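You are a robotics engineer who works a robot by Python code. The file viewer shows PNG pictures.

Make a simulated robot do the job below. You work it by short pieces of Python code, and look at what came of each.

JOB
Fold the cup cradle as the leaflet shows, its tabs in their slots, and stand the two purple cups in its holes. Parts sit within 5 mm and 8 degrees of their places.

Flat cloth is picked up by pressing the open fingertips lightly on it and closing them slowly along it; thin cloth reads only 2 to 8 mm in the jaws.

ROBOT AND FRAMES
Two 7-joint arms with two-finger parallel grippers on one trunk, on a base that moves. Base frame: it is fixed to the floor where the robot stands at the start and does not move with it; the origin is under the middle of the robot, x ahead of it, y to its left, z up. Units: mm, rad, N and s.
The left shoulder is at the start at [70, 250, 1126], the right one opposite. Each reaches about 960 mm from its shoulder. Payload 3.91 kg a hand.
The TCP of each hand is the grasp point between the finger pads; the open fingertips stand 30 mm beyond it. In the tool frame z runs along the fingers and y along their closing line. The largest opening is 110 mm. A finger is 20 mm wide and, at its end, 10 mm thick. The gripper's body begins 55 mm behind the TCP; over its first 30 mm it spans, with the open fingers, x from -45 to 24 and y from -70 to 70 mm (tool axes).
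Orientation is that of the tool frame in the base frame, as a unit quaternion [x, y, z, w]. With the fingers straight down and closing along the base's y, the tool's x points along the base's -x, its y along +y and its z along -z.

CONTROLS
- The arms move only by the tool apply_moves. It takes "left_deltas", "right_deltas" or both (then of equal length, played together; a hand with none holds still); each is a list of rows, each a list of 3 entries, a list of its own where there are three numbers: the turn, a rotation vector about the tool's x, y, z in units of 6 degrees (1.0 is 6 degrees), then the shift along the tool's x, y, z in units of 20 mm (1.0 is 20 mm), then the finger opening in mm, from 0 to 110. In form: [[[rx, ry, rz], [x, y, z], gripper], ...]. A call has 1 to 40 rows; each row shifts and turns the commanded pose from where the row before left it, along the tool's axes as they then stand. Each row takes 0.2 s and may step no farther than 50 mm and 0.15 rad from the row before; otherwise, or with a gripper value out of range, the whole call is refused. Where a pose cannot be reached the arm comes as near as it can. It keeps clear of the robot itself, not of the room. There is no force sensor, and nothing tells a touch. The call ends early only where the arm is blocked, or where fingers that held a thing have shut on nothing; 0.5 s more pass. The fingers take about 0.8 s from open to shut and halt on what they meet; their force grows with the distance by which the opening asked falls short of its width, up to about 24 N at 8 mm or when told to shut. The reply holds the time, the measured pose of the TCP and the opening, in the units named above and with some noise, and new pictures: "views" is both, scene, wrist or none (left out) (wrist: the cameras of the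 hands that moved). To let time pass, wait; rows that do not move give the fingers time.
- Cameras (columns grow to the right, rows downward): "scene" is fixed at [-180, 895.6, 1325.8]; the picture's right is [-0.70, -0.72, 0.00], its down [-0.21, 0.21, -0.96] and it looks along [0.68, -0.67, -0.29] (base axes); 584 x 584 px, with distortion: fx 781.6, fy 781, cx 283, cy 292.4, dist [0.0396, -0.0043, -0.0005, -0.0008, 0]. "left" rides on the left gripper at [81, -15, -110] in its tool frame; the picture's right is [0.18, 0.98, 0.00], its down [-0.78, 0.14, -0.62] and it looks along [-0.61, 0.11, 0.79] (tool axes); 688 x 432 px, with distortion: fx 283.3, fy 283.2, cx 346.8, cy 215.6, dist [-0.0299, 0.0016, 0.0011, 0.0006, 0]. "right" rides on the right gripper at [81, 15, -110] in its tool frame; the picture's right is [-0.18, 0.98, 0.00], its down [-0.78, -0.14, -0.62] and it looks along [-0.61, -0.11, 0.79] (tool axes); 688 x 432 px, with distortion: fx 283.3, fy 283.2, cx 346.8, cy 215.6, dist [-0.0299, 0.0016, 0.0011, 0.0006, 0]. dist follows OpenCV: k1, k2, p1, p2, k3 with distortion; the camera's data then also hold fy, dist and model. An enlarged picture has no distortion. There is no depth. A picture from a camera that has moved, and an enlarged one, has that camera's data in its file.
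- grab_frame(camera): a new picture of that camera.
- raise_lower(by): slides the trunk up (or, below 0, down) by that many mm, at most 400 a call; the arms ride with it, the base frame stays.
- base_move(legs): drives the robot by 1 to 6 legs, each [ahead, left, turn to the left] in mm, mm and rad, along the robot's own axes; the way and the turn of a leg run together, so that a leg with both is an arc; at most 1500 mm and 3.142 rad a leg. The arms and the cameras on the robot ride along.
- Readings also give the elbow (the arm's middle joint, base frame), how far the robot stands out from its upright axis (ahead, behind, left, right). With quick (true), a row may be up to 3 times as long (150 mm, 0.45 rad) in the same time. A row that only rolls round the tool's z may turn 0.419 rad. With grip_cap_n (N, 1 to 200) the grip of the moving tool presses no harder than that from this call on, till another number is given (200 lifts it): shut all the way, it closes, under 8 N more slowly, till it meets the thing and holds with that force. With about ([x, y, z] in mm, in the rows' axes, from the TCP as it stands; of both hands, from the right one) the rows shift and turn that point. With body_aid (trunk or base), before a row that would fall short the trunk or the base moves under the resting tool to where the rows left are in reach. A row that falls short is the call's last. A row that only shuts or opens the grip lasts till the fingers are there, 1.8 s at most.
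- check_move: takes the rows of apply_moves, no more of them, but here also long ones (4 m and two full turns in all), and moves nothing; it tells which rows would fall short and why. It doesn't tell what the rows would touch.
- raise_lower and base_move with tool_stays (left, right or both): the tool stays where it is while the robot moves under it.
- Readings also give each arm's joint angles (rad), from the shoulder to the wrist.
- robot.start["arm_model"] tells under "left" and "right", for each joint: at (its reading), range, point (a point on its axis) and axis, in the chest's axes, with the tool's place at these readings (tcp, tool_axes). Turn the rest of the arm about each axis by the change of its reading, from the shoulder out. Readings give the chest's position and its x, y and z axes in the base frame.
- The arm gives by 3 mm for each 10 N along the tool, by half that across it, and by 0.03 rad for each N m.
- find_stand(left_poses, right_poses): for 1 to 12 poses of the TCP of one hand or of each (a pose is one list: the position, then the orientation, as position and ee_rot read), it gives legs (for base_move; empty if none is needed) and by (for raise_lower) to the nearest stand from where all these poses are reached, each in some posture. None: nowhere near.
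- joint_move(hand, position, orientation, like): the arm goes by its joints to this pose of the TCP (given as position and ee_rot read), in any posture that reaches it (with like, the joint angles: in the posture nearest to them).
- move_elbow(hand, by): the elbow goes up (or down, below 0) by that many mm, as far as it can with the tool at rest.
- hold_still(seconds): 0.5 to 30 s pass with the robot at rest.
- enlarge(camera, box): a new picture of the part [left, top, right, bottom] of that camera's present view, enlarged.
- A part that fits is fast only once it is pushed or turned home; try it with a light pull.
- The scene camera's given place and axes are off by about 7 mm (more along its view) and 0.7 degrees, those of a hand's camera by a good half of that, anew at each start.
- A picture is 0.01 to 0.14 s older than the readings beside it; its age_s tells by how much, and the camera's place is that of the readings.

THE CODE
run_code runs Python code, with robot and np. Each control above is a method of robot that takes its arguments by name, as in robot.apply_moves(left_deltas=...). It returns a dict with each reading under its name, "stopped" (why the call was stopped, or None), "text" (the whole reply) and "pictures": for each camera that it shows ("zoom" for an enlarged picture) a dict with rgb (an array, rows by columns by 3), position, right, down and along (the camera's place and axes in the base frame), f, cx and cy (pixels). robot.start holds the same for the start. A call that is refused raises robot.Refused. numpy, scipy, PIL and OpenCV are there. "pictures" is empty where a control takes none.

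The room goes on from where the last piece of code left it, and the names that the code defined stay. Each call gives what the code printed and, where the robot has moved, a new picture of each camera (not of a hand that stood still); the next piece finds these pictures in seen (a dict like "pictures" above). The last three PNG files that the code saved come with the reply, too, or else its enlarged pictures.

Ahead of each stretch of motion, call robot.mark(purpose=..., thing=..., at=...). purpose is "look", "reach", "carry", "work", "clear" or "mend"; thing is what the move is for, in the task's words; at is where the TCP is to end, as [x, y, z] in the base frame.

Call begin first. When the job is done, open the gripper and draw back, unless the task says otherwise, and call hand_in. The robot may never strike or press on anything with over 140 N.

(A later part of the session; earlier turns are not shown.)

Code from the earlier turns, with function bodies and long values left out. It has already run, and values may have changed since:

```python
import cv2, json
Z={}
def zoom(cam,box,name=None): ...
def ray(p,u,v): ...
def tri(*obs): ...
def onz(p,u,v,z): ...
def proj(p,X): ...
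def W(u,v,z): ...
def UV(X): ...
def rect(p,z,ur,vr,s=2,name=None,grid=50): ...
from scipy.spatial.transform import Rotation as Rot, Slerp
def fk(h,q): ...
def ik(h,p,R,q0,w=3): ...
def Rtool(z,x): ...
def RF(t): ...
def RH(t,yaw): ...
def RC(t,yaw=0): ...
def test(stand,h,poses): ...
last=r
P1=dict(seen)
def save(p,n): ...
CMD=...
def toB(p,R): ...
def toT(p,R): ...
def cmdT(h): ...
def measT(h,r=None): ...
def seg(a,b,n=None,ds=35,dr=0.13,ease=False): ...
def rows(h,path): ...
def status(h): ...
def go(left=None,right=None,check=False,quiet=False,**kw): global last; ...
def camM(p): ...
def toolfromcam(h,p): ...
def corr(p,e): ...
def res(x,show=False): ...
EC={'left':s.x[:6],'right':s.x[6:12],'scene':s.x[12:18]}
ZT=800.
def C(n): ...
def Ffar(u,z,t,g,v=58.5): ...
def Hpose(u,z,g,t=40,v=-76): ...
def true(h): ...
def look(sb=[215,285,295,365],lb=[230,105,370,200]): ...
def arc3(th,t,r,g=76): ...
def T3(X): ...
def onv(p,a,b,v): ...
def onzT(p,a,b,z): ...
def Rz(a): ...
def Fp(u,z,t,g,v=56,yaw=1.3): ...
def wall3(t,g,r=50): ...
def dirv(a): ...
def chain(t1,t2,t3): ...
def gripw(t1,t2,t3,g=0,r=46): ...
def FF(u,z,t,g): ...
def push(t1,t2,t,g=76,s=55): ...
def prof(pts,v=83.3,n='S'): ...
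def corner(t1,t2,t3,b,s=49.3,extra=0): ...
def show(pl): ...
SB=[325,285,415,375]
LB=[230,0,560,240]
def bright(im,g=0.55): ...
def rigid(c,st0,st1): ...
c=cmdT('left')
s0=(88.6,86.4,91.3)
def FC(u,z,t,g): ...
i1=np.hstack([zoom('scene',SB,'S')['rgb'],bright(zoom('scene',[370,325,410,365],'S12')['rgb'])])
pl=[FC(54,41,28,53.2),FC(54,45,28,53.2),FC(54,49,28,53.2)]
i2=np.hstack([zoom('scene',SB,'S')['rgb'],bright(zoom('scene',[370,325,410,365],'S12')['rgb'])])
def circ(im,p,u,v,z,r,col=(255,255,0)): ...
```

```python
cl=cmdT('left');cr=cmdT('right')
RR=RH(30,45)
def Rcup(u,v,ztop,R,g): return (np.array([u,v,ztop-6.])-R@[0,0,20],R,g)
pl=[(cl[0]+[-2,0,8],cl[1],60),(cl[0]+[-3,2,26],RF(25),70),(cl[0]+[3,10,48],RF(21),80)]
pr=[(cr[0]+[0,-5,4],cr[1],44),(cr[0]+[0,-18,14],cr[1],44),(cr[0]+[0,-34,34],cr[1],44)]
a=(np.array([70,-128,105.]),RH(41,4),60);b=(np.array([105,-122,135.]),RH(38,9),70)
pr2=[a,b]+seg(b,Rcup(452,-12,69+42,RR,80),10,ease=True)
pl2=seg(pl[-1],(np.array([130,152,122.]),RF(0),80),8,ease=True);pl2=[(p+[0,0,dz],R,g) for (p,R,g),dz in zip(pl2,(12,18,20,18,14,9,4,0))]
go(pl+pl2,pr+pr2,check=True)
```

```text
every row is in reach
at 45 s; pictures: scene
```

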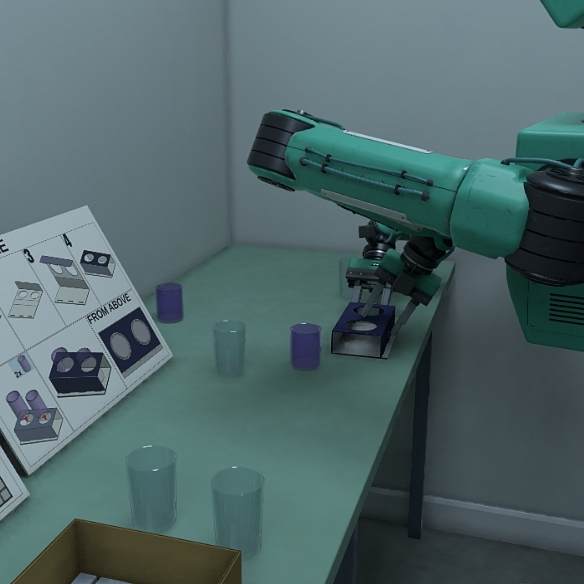

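```python
L_=pl+pl2;R_=pr+pr2;L_=L_+[L_[-1]]*(len(R_)-len(L_))
dd=[int(np.linalg.norm(a[0]+a[1]@[86,-15,-121]-b[0]-b[1]@[86,15,-121])) for a,b in zip(L_,R_)];print(dd)
assert min(dd)>65
robot.mark(purpose='clear',thing='cup cradle',at=toB(*pl[-1][:2])[0].tolist())
go(pl,pr)
assert not last['stopped']
robot.mark(purpose='reach',thing='purple cups',at=toB(*pl2[-1][:2])[0].tolist())
go(pl2,pr2);true('left');true('right');print(last['text'])
save(np.hstack([zoom('scene',SB,'S')['rgb'],bright(zoom('scene',[370,325,410,365],'S12')['rgb'])]),'a.png')
save(bright(np.vstack([zoom('left',[220,80,480,245],'Lh')['rgb'],zoom('right',[200,80,500,270],'Rh')['rgb']]),0.7),'b.png')
save(bright(np.hstack([zoom('scene',[255,275,355,375],'Sh1')['rgb'],zoom('scene',[120,230,220,330],'Sh2')['rgb']]),0.7),'c.png')
```

```text
[113, 114, 116, 114, 133, 140, 152, 168, 186, 207, 230, 258, 287, 313, 332]
left meas [ 18.3  12.3 107.6] err [-0.48  2.52  0.7 ] rot err deg [-0.2  -0.28 -0.2 ] grip 79.7
right meas [  60.7 -121.5   63.7] err [-2.12  3.21 -0.8 ] rot err deg [-0.25 -0.08 -0.08] grip 43.8
left meas [130.1 151.5 124.9] err [ 0.1  -0.48  2.9 ] rot err deg [-0.04 -0.16  0.16] grip 79.7
right meas [444.1 -15.7 121.4] err [-0.83  3.42 -0.92] rot err deg [-0.53 -0.29  0.03] grip 79.7
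left cam-tcp [129.9 152.1 124.1] minus cmd [-0.1  0.1  2.1]
right cam-tcp [443.5 -15.7 122.2] minus cmd [-1.4  3.3 -0.1]
t: 49.7
left_position: [691.6, -12.7, 924.9]
left_ee_rot: [0.867, -0.498, 0.001, -0.001]
left_grip_width: 79.7
left_joint angles: [1.733, 0.497, -1.777, 1.988, -1.499, 1.398, 0.113]
left_elbow: [521.2, 308.2, 1180.0]
right_position: [1047.1, 0.1, 921.4]
right_ee_rot: [0.765, 0.59, 0.207, -0.153]
right_grip_width: 79.7
right_joint angles: [1.424, 0.206, -1.33, 0.853, -1.627, 1.143, -0.415]
right_elbow: [783.5, -377.3, 1072.3]
left joints allow a turn about the tool's z of: [2.967, -3.316]
right joints allow a turn about the tool's z of: [3.316, -2.443]
trunk travel left (down, up): [-560.0, 380.0]
robot x, y, heading: [245.4, -222.4, 0.308]
stands out: [886.0, 290.0, 496.0, 395.0]
chest position: [251.8, -221.7, 1124.8]
chest axes: [[0.9513, 0.3081, -0.0048], [-0.3081, 0.9513, -0.0002], [0.0045, 0.0016, 1.0]]
at 50 s; pictures: scene, right, left, a.png, b.png, c.png
```

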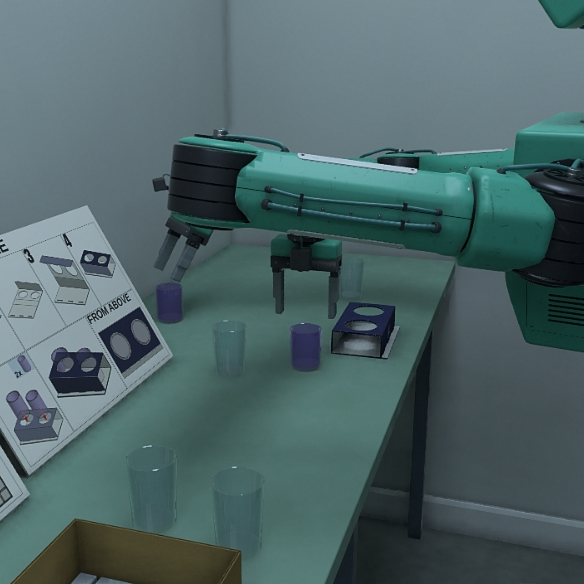

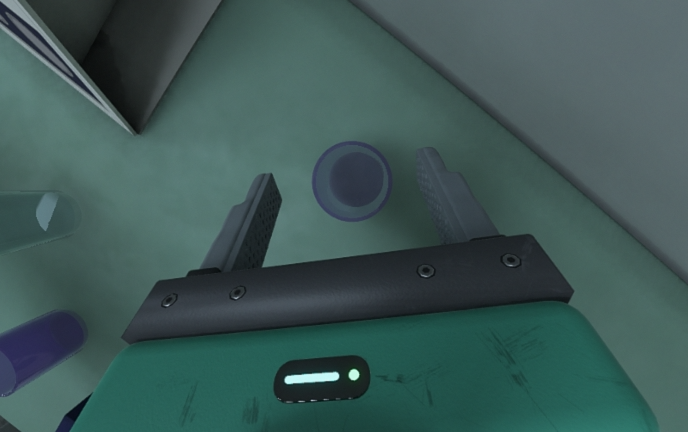

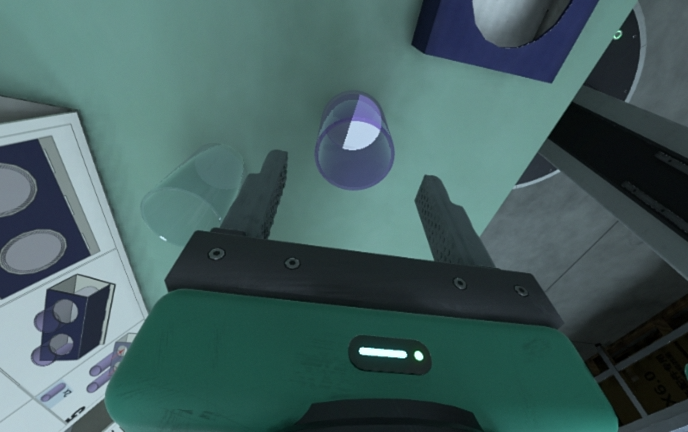

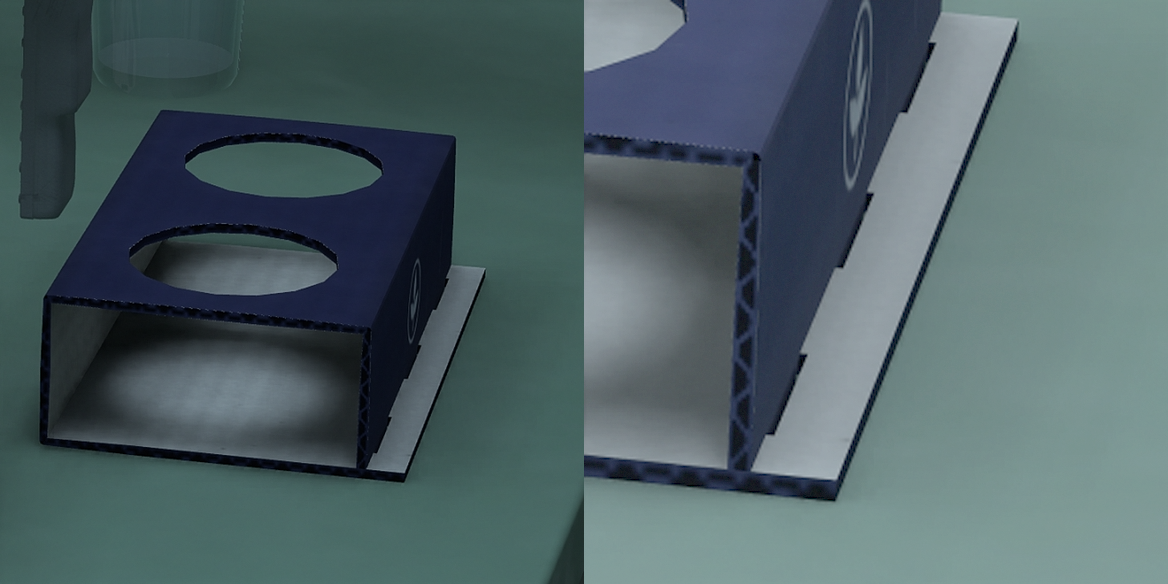

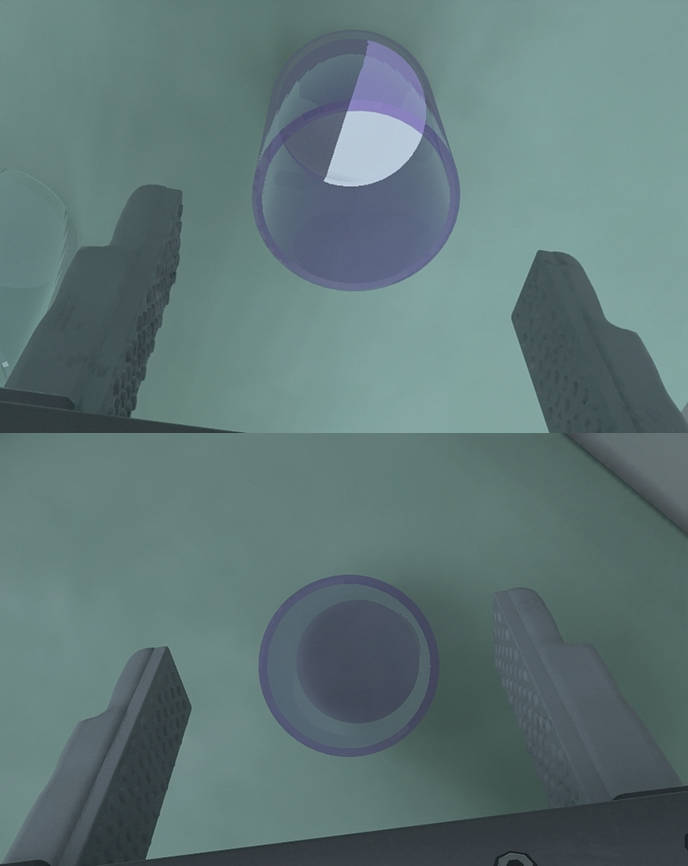

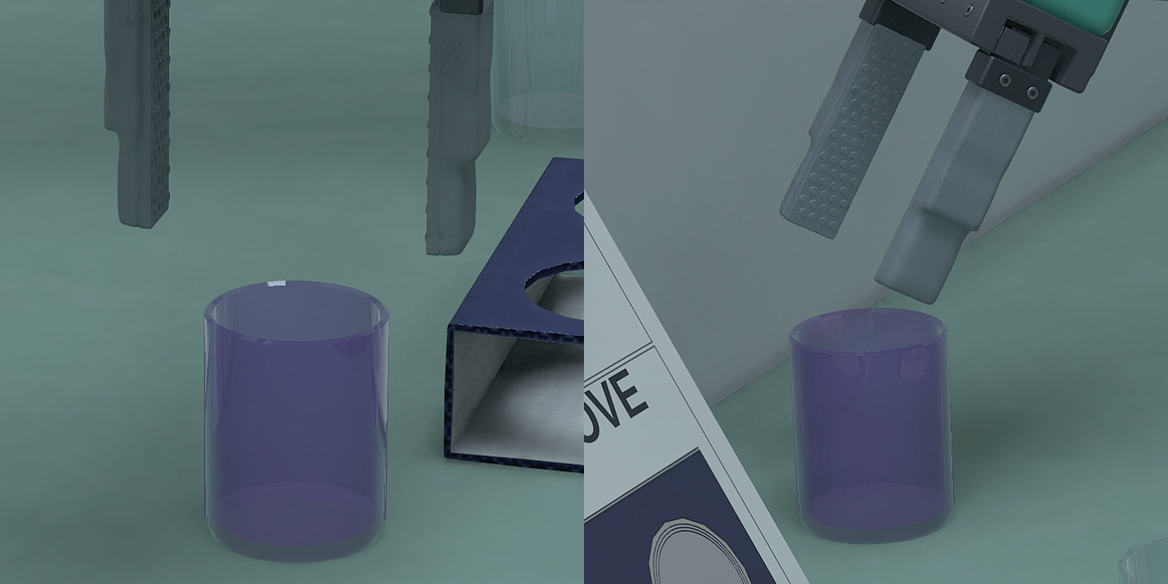

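```python
def fitc(p,pts,z):
    X=np.array([toT(onz(p,a,b,z+ZT),np.eye(3))[0][:2] for a,b in pts]);A=np.c_[2*X,np.ones(len(X))]
    s=np.linalg.lstsq(A,(X**2).sum(1),rcond=None)[0];r=np.sqrt(s[2]+s[0]**2+s[1]**2)
    return s[:2].round(1),round(r,1),round(np.std(np.linalg.norm(X-s[:2],axis=1)),2)
def tcpof(h,n): return toT(*toolfromcam(h,Z[n]))
for z in (68,70):
    print('cup1',fitc(C('Lh'),[(252,195),(356,100),(460,195),(356,291)],z),'tcp',tcpof('left','Lh')[0].round(1))
    print('cup2',fitc(C('Rh'),[(259,232),(349,142),(439,232),(349,323)],z),'tcp',tcpof('right','Rh')[0].round(1))
    print(' scene',fitc(C('Sc1'),[(141,125),(291,75),(441,129),(291,180)],z),fitc(C('Sc2'),[(147,150),(280,104),(413,137),(280,182)],z))
for z in (45,46): print('holes',z,fitc(C('S'),[(128,256),(234,223),(339,263),(234,296)],z),fitc(C('S'),[(184,162),(284,132),(384,169),(284,198)],z))
pL=corr(seen['left'],EC['left']);print('top corners by left cam',onzT(pL,425,53,45.7),onzT(pL,552,82,44.5))
```

```text
cup1 (array([129.7, 151.3]), np.float64(26.6), np.float64(0.0)) tcp [129.9 152.1 124.1]
cup2 (array([452. ,  -9.6]), np.float64(26.7), np.float64(0.03)) tcp [443.5 -15.7 122.2]
 scene (array([132.4, 145.9]), np.float64(27.2), np.float64(0.1)) (array([453.3, -16.4]), np.float64(27.1), np.float64(0.14))
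cup1 (array([129.9, 150.3]), np.float64(26.3), np.float64(0.03)) tcp [129.9 152.1 124.1]
cup2 (array([452.2,  -9.7]), np.float64(26.5), np.float64(0.03)) tcp [443.5 -15.7 122.2]
 scene (array([131.1, 151.1]), np.float64(27.0), np.float64(0.12)) (array([450.6, -10.5]), np.float64(27.0), np.float64(0.13))
holes 45 (array([55.6, 41.8]), np.float64(29.5), np.float64(0.23)) (array([ 55.4, -41.9]), np.float64(29.5), np.float64(0.4))
holes 46 (array([55.2, 44.6]), np.float64(29.4), np.float64(0.23)) (array([ 54.9, -38.9]), np.float64(29.5), np.float64(0.35))
top corners by left cam [98.6 86.1 45.7] [11.  85.9 44.5]
at 50 s; pictures: none, as the robot has not moved
```

```python
OL=np.array([0.2,-0.6,-1.5]);OR=np.array([1.2,-3.3,0.5])
gl=(np.array([129.9,150.5,80.])+OL,RF(0),70)
p,R,g=Rcup(452,-9.8,69.2,RR,70);gr=(p+OR,R,g)
pl=seg(cmdT('left'),gl,4,ease=True);pr=seg(cmdT('right'),gr,4,ease=True)
robot.mark(purpose='reach',thing='purple cups',at=toB(*gl[:2])[0].tolist())
go(pl+[(gl[0],gl[1],0)],pr+[(gr[0],gr[1],0)],grip_cap_n=15)
true('left');true('right')
save(bright(np.vstack([zoom('left',[220,80,480,245],'Lg')['rgb'],zoom('right',[200,80,500,270],'Rg')['rgb']]),0.7),'b.png')
save(bright(np.hstack([zoom('scene',[255,275,355,375],'Sh1')['rgb'],zoom('scene',[120,230,220,330],'Sh2')['rgb']]),0.7),'c.png')
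```

```text
left meas [131.3 149.9  80.9] err [1.15 0.02 2.4 ] rot err deg [ 0.11 -0.2  -0.35] grip 53.3
right meas [444.7 -16.7  82. ] err [-1.46  3.5   0.98] rot err deg [-0.34 -0.05  0.12] grip 52.9
left cam-tcp [128.9 149.2  81.7] minus cmd [-1.2 -0.7  3.2]
right cam-tcp [441.4 -17.   81.6] minus cmd [-4.7  3.2  0.6]
at 53 s; pictures: scene, right, left, b.png, c.png
```

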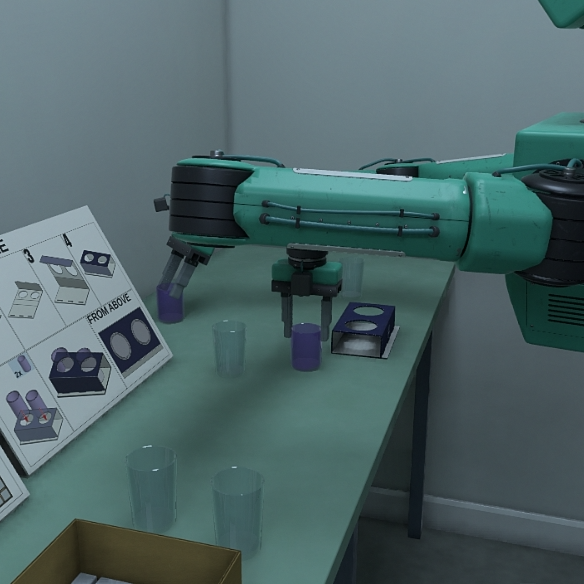

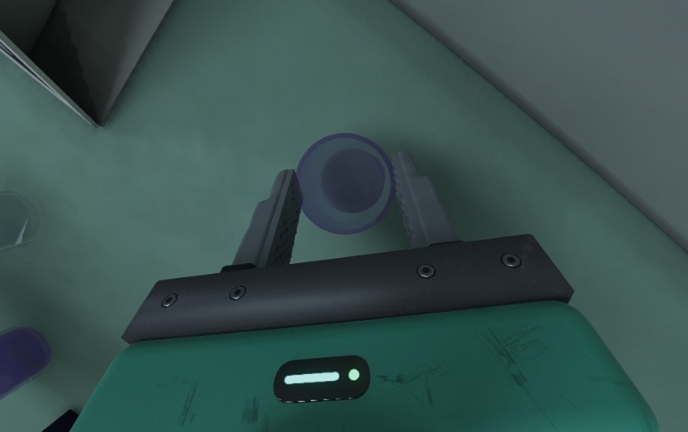

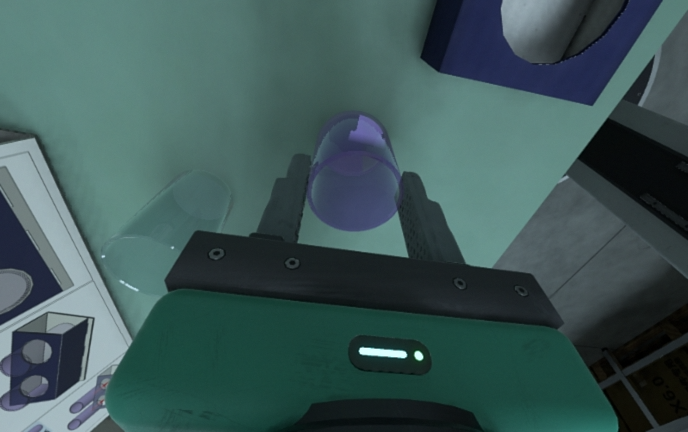

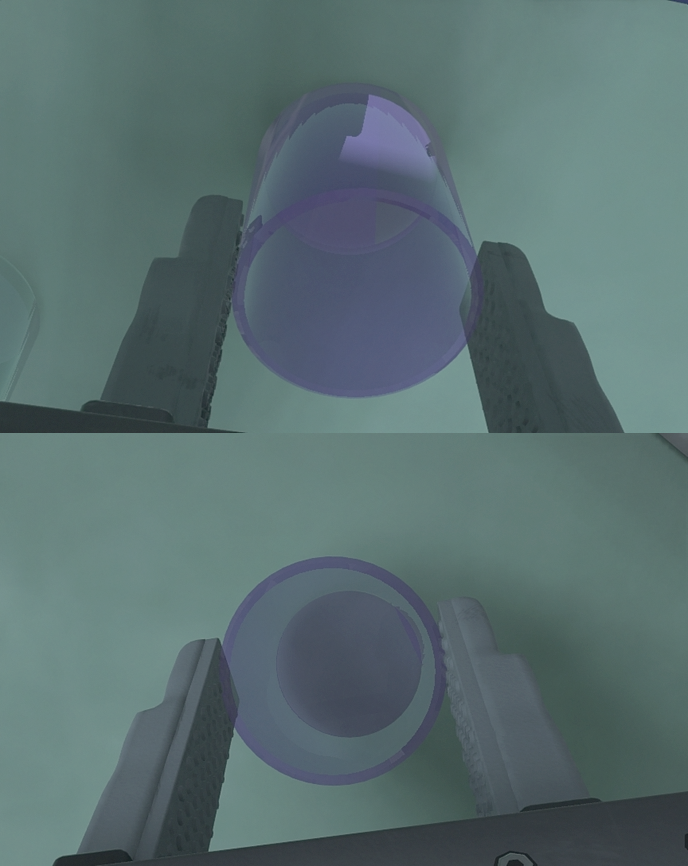

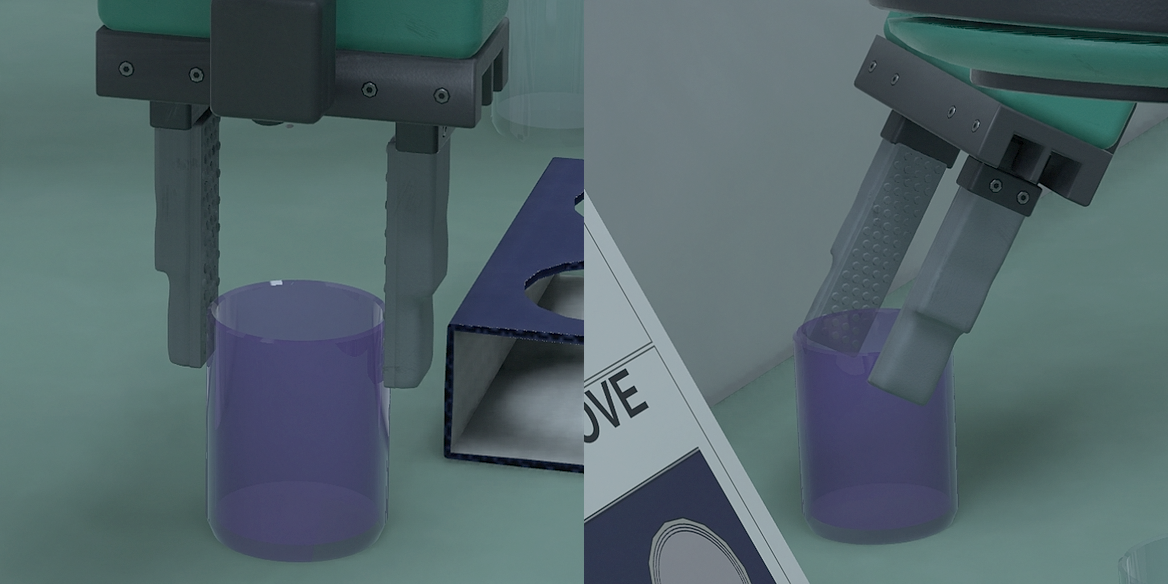

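```python
GL=cmdT('left');GR=cmdT('right')
dL=np.array([55.4-129.6,42.3-150.5,0])
pl=[(GL[0]+dL*f+[0,0,h],GL[1],0) for f,h in ((0,8),(0.03,28),(0.12,48),(0.3,59),(0.55,61),(0.8,59),(0.95,55),(1,51))]
robot.mark(purpose='carry',thing='purple cup',at=toB(GL[0]+dL+[0,0,3],GL[1])[0].tolist())
go(pl);true('left')
def cupview(h,n,v0,zb):
    a=zoom('scene',[320,265,420,365],'S');b=zoom(h,[210,60,500,250],n)
    ia,ib=bright(a['rgb'],0.6),bright(b['rgb'],0.6)
    for im,p in ((ia,C('S')),(ib,C(n))):
        circ(im,p,55.4,v0,zb+69.7,26.9);circ(im,p,55.4,v0,45.3,29,(255,0,0))
    return np.hstack([ia,np.vstack([ib,np.zeros((151,688,3),np.uint8)])])
save(cupview('left','L',42.3,51),'a.png')
```

```text
left meas [ 55.5  41.4 129.8] err [-0.38 -0.33  0.3 ] rot err deg [ 0.02 -0.26 -0.35] grip 53.3
left cam-tcp [ 54.6  42.3 131.2] minus cmd [-1.3  0.6  1.7]
at 55 s; pictures: scene, left, a.png
```

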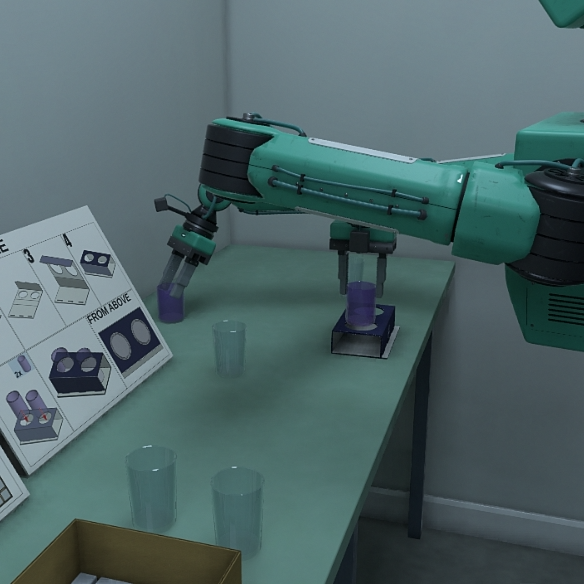

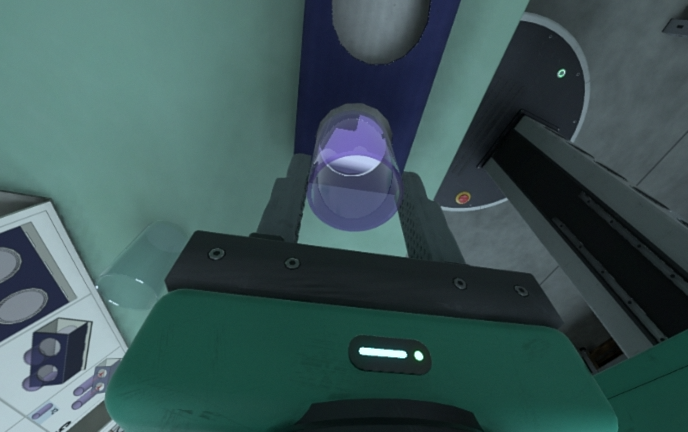

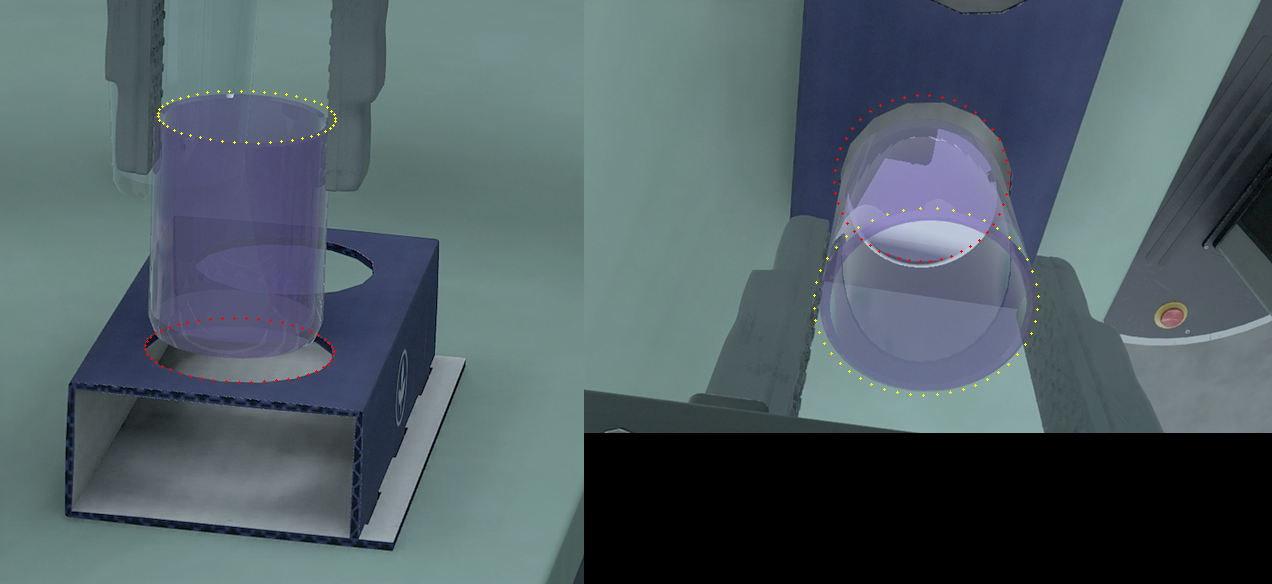

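```python
dL=dL+[-0.9,1.0,0]
pl=[(GL[0]+dL+[0,0,h],GL[1],0) for h in (48,41,31,20,11,6,3.6)]
go(pl);true('left')
save(cupview('left','L',42.3,3.3),'a.png')
```

```text
left meas [54.6 41.4 84. ] err [-0.38 -1.28  1.9 ] rot err deg [ 0.11 -0.2  -0.35] grip 53.3
left cam-tcp [53.6 41.2 84.3] minus cmd [-1.4 -1.5  2.2]
at 56 s; pictures: scene, left, a.png
```

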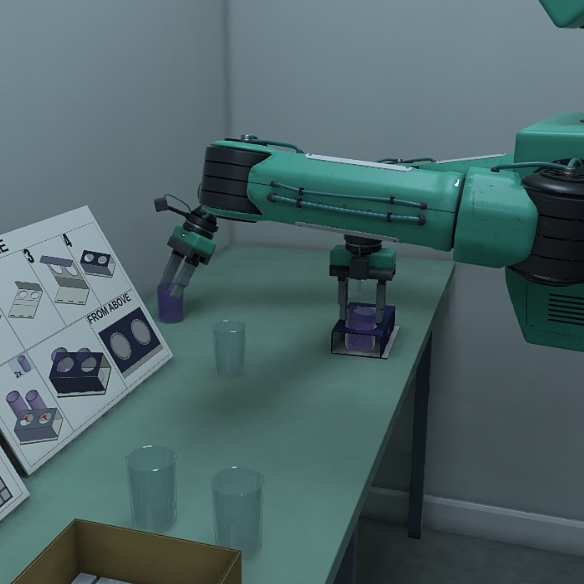

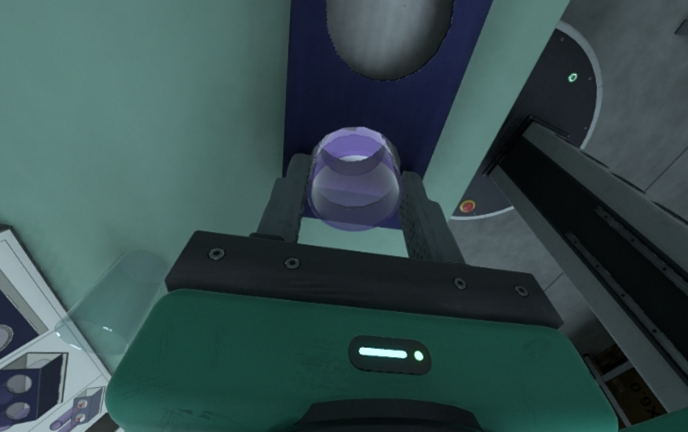

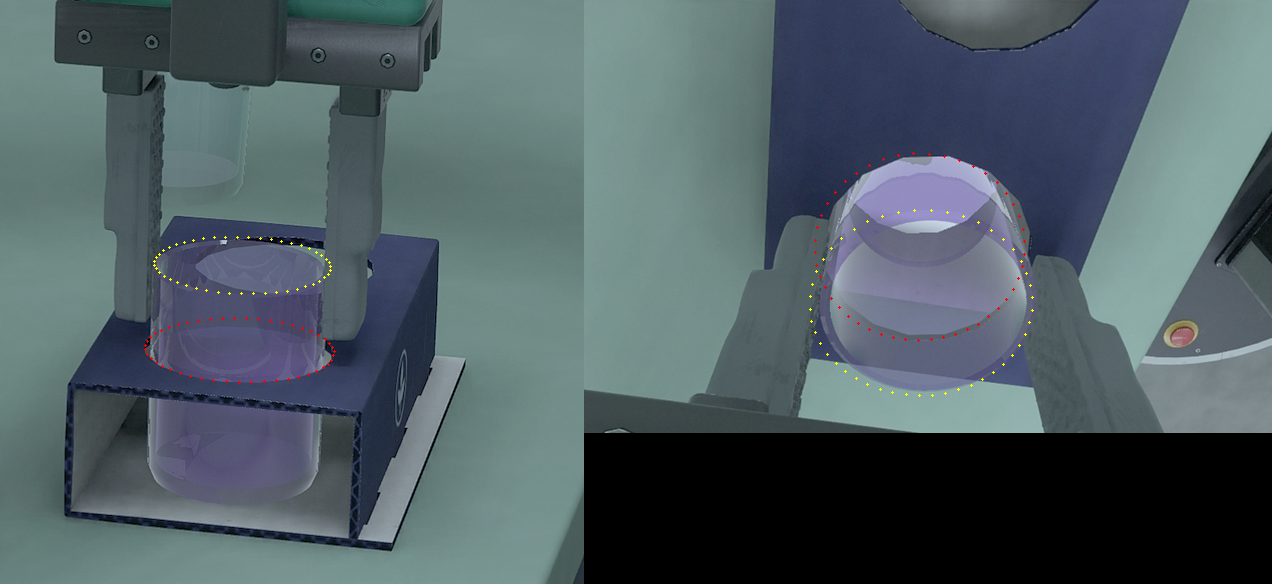

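```python
c=cmdT('left')
robot.mark(purpose='clear',thing='purple cup',at=toB(c[0]+[0,0,40],c[1])[0].tolist())
go([(c[0],c[1],74)])
pl=[(c[0]+d,c[1],74) for d in ([0,0,10],[0,0,32],[0,8,58],[0,32,80],[0,68,96],[0,106,106],[0,136,111],[0,150,113])]
dR=np.array([55.4-451.0,-41.3+9.8,0])
pr=[(GR[0]+dR*f+[0,0,h],GR[1],0) for f,h in ((0,8),(0.015,26),(0.06,44),(0.14,56),(0.24,62),(0.35,64),(0.46,64),(0.57,64),(0.68,64),(0.78,63),(0.87,61),(0.94,58),(0.985,55),(1,52))]
go(pl,pr,check=True)
robot.mark(purpose='carry',thing='purple cup',at=toB(GR[0]+dR+[0,0,3],GR[1])[0].tolist())
go(pl,pr);true('right');print(T3(last['right_elbow']))
save(cupview('right','R',-41.3,52),'a.png')
```

```text
left meas [55.4 41.6 81.6] err [ 0.39 -1.15 -0.5 ] rot err deg [ 0.11 -0.2  -0.35] grip 74.3
every row is in reach
left meas [ 57.3 192.4 199.6] err [ 2.3  -0.27  4.5 ] rot err deg [ 0.11 -0.2  -0.35] grip 74.3
right meas [ 47.5 -49.8 133.5] err [-3.01  1.86  0.48] rot err deg [-0.38  0.06  0.22] grip 52.9
right cam-tcp [ 46.9 -49.8 132.9] minus cmd [-3.6  1.9 -0.2]
[-201.7 -442.   274.9]
at 61 s; pictures: scene, right, left, a.png
```

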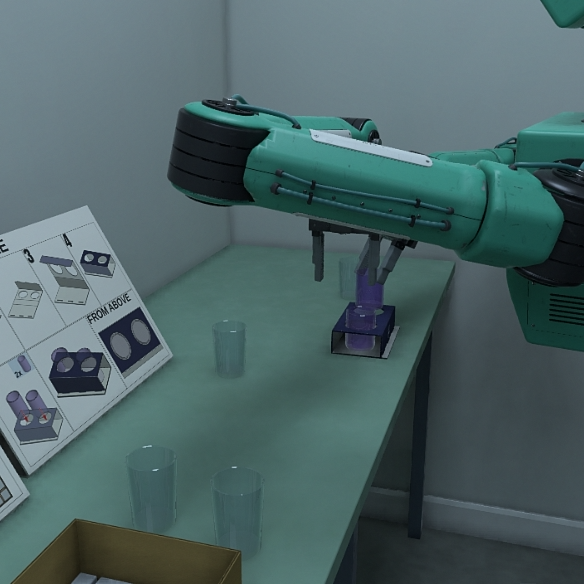

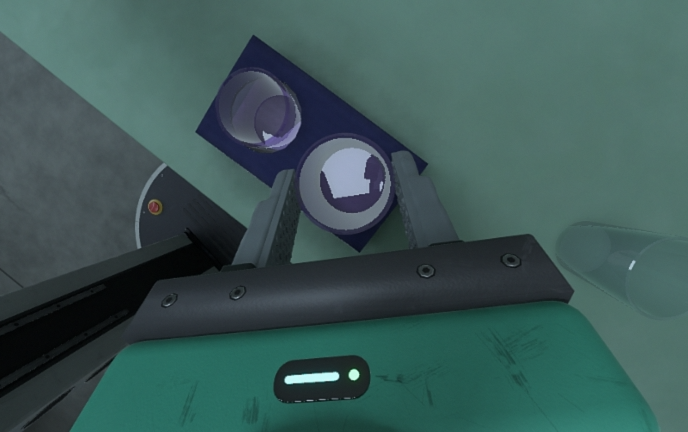

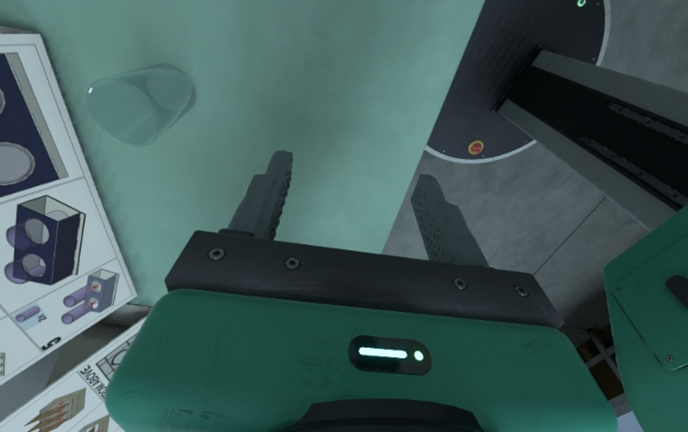

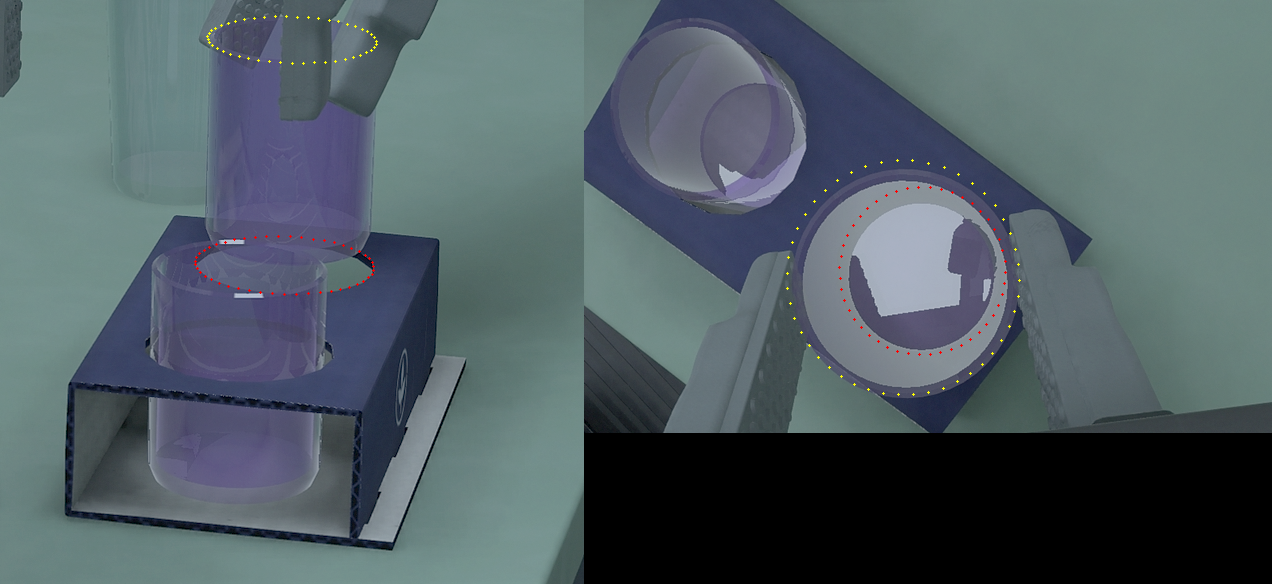

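```python
pR=corr(seen['right'],EC['right'])
K=np.array([onzT(pR,a,b,z) for a,b,z in ((253,35,45.6),(195,131,44.4),(428,164,45.6),(360,252,44.4))]);print(K,K.mean(0))
print('hole',K.mean(0)*0.5+K[2:].mean(0)*0.5)
print('rim',fitc(C('R'),[(208,283),(321,169),(433,283),(321,398)],121))
print('inner bottom',fitc(C('R'),[(264,277),(337,203),(410,277),(337,350)],58))
```

```text
[[ 98.2  83.5  45.6]
 [ 11.   84.6  44.4]
 [ 98.6 -81.4  45.6]
 [ 11.1 -81.7  44.4]] [54.725  1.25  45.   ]
hole [ 54.7875 -40.15    45.    ]
rim (array([ 54.4, -42.5]), np.float64(26.3), np.float64(0.13))
inner bottom (array([ 54.5, -42.5]), np.float64(24.1), np.float64(0.02))
at 61 s; pictures: none, as the robot has not moved
```

```python
dR=dR+[0.4,2.3,0]
pr=[(GR[0]+dR+[0,0,h],GR[1],0) for h in (49,42,31,20,11,6,3.2)]
go(right=pr);true('right')
save(cupview('right','R',-41.3,3.3),'a.png')
```

```text
right meas [ 49.3 -48.5  85. ] err [-1.63  0.84  0.78] rot err deg [-0.38  0.06  0.22] grip 52.9
right cam-tcp [ 48.9 -46.8  85.1] minus cmd [-2.   2.6  0.9]
at 63 s; pictures: scene, right, a.png
```

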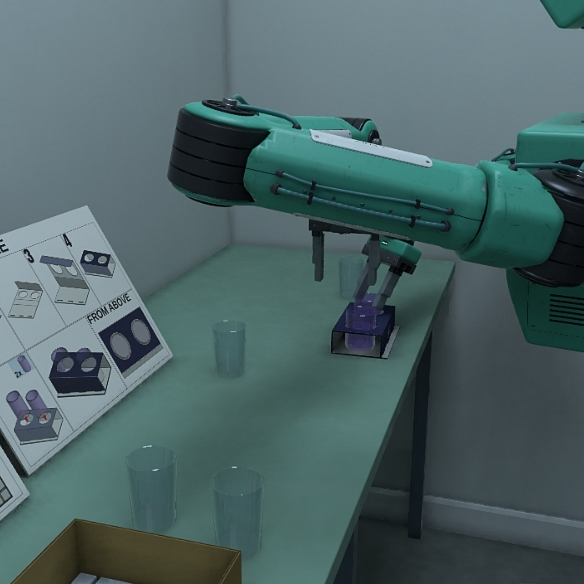

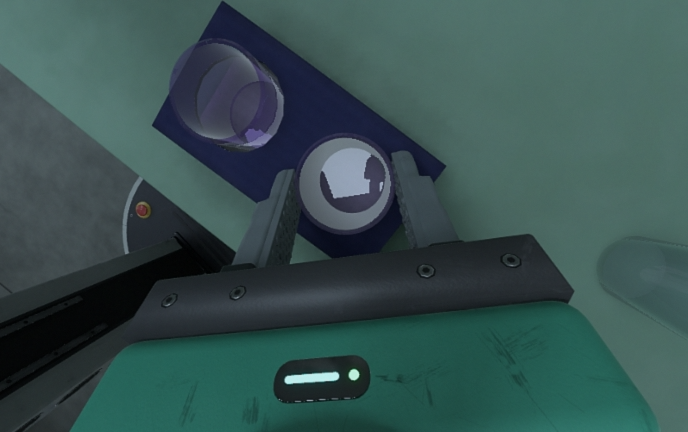

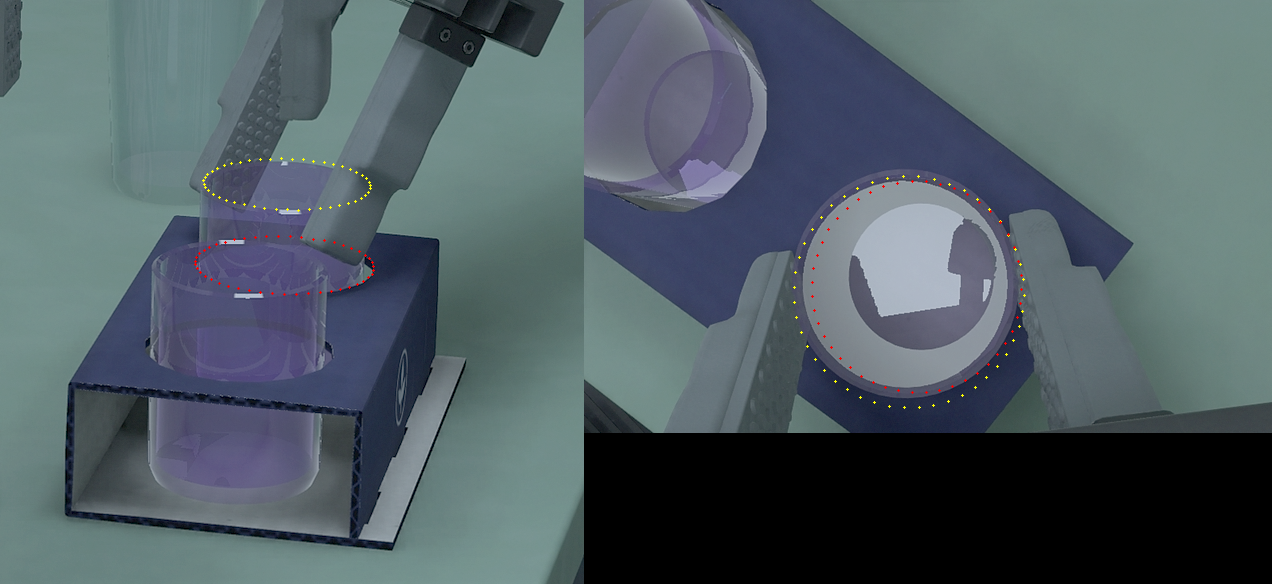

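```python
c=cmdT('right')
pr=[(c[0],c[1],72)]+[(c[0]+d,c[1],72) for d in ([0,0,10],[-2,-2,32],[-8,-10,60],[-14,-24,88],[-19,-38,108],[-21,-46,118])]
robot.mark(purpose='clear',thing='purple cup',at=toB(*pr[-1][:2])[0].tolist())
go(right=pr)
save(cupview('right','R',-41.3,3.3),'a.png')
a=zoom('scene',[370,325,410,365],'S13')['rgb'];save(np.hstack([bright(Z['Slatched2']['rgb']),bright(a)]),'b.png')
s=robot.grab_frame(camera='scene')['pictures']['scene']['rgb']
r_=bright(zoom('right',[180,0,440,165],'Rf')['rgb'])
save(np.vstack([np.hstack([P1['scene']['rgb'],s]),np.hstack([r_,np.zeros((433,1168-688,3),np.uint8)])]),'c.png')
```

```text
right meas [ 27.1 -91.8 202.5] err [-2.83  3.53  0.28] rot err deg [-0.29  0.18  0.26] grip 71.9
at 65 s; pictures: scene, right, a.png, b.png, c.png
```

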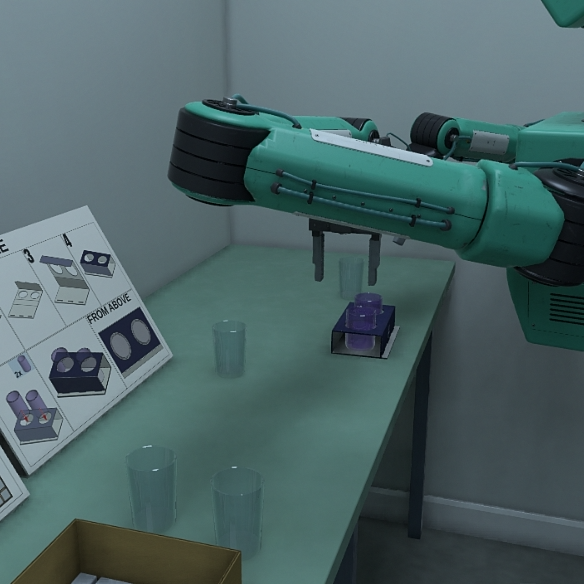

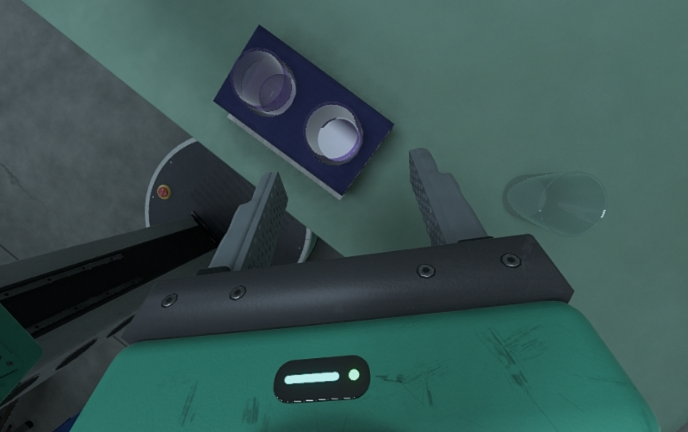

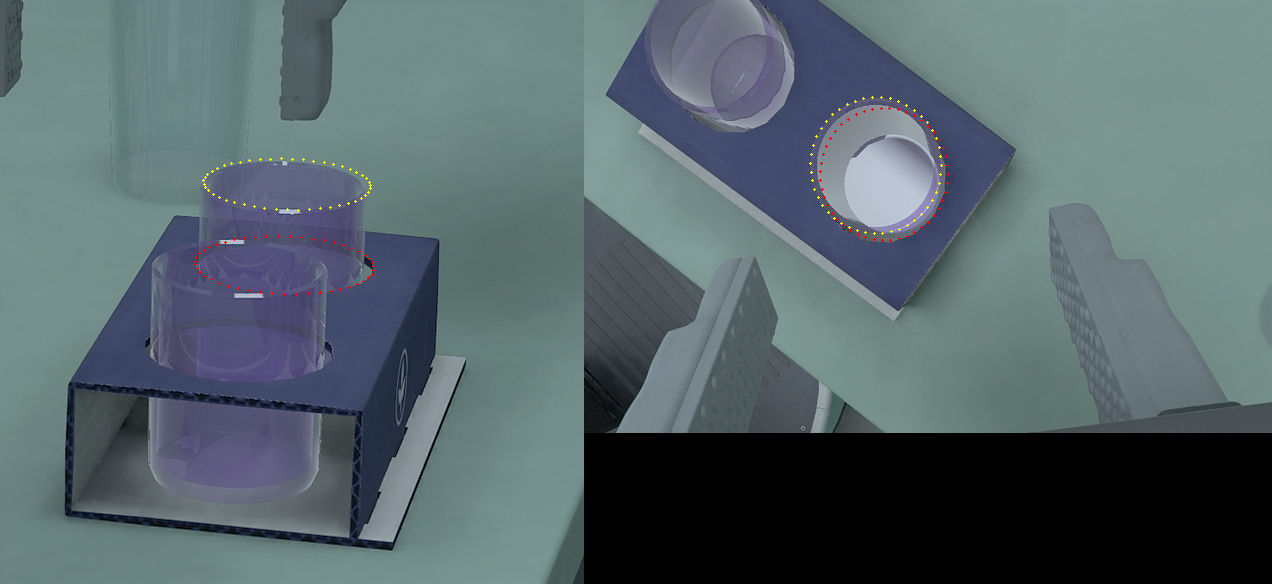

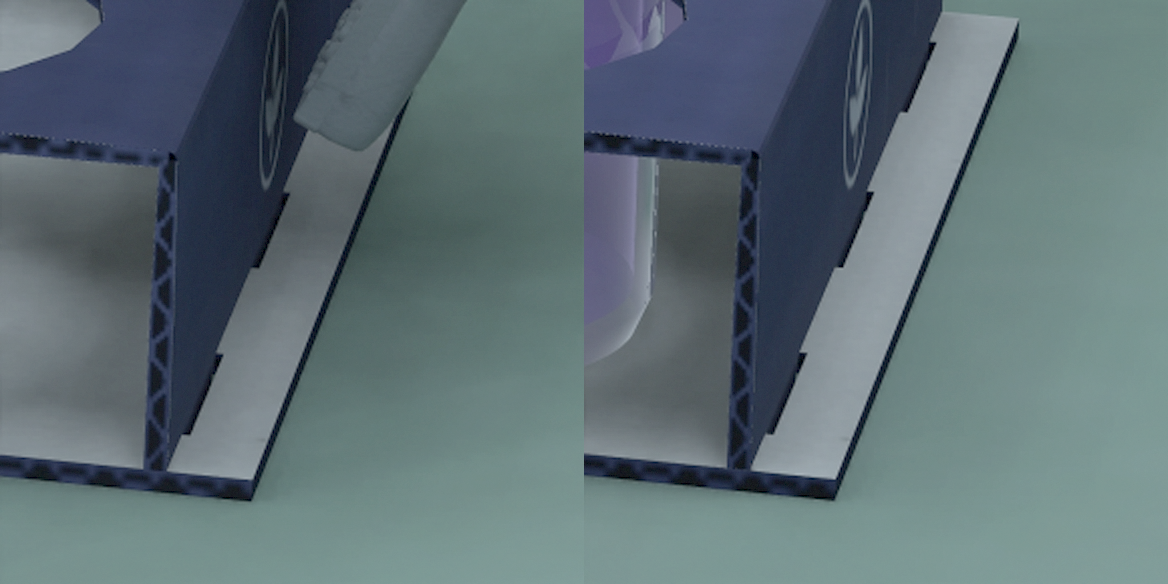

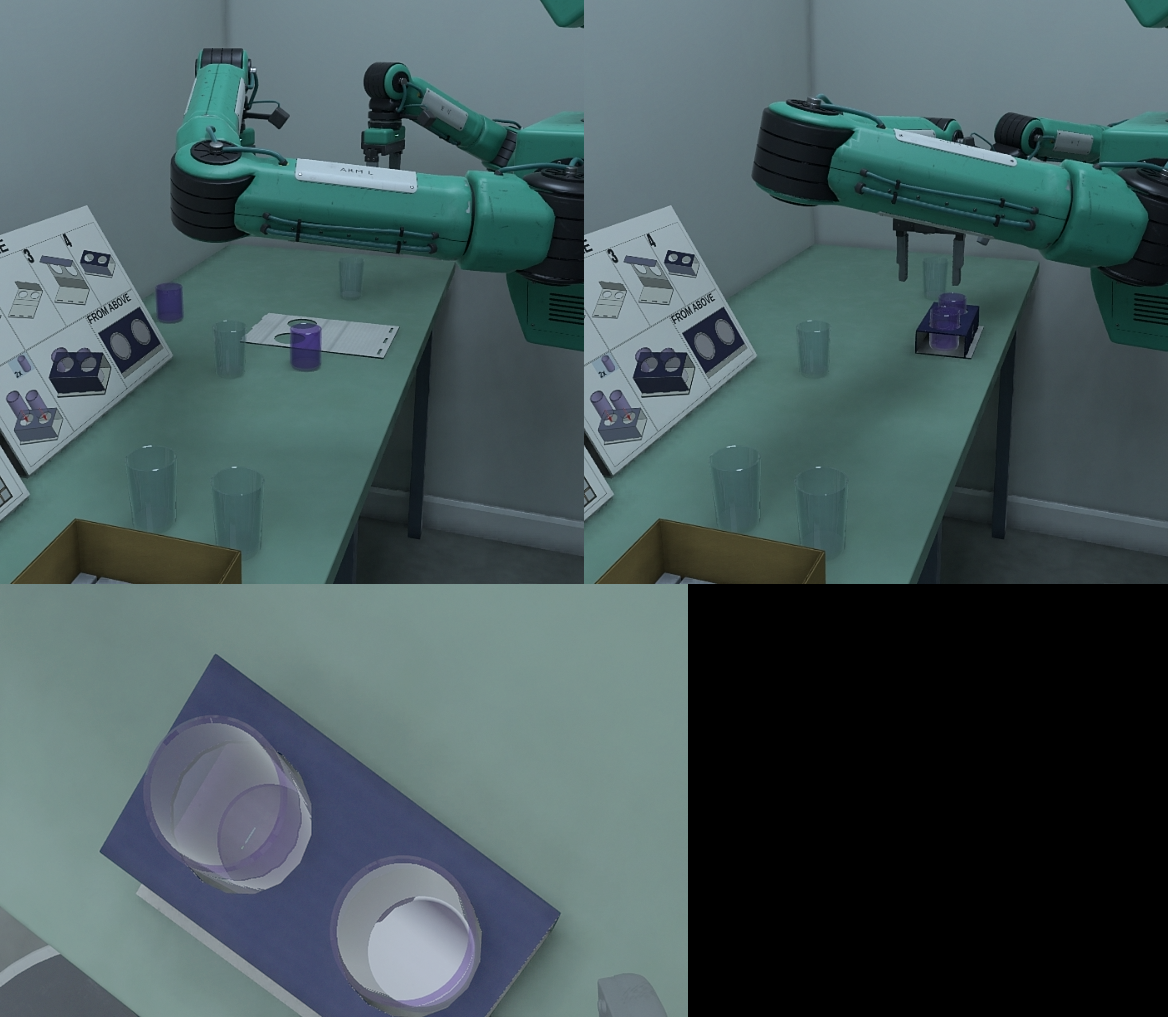

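Request:
hand_in()

```text
Handed in.
```

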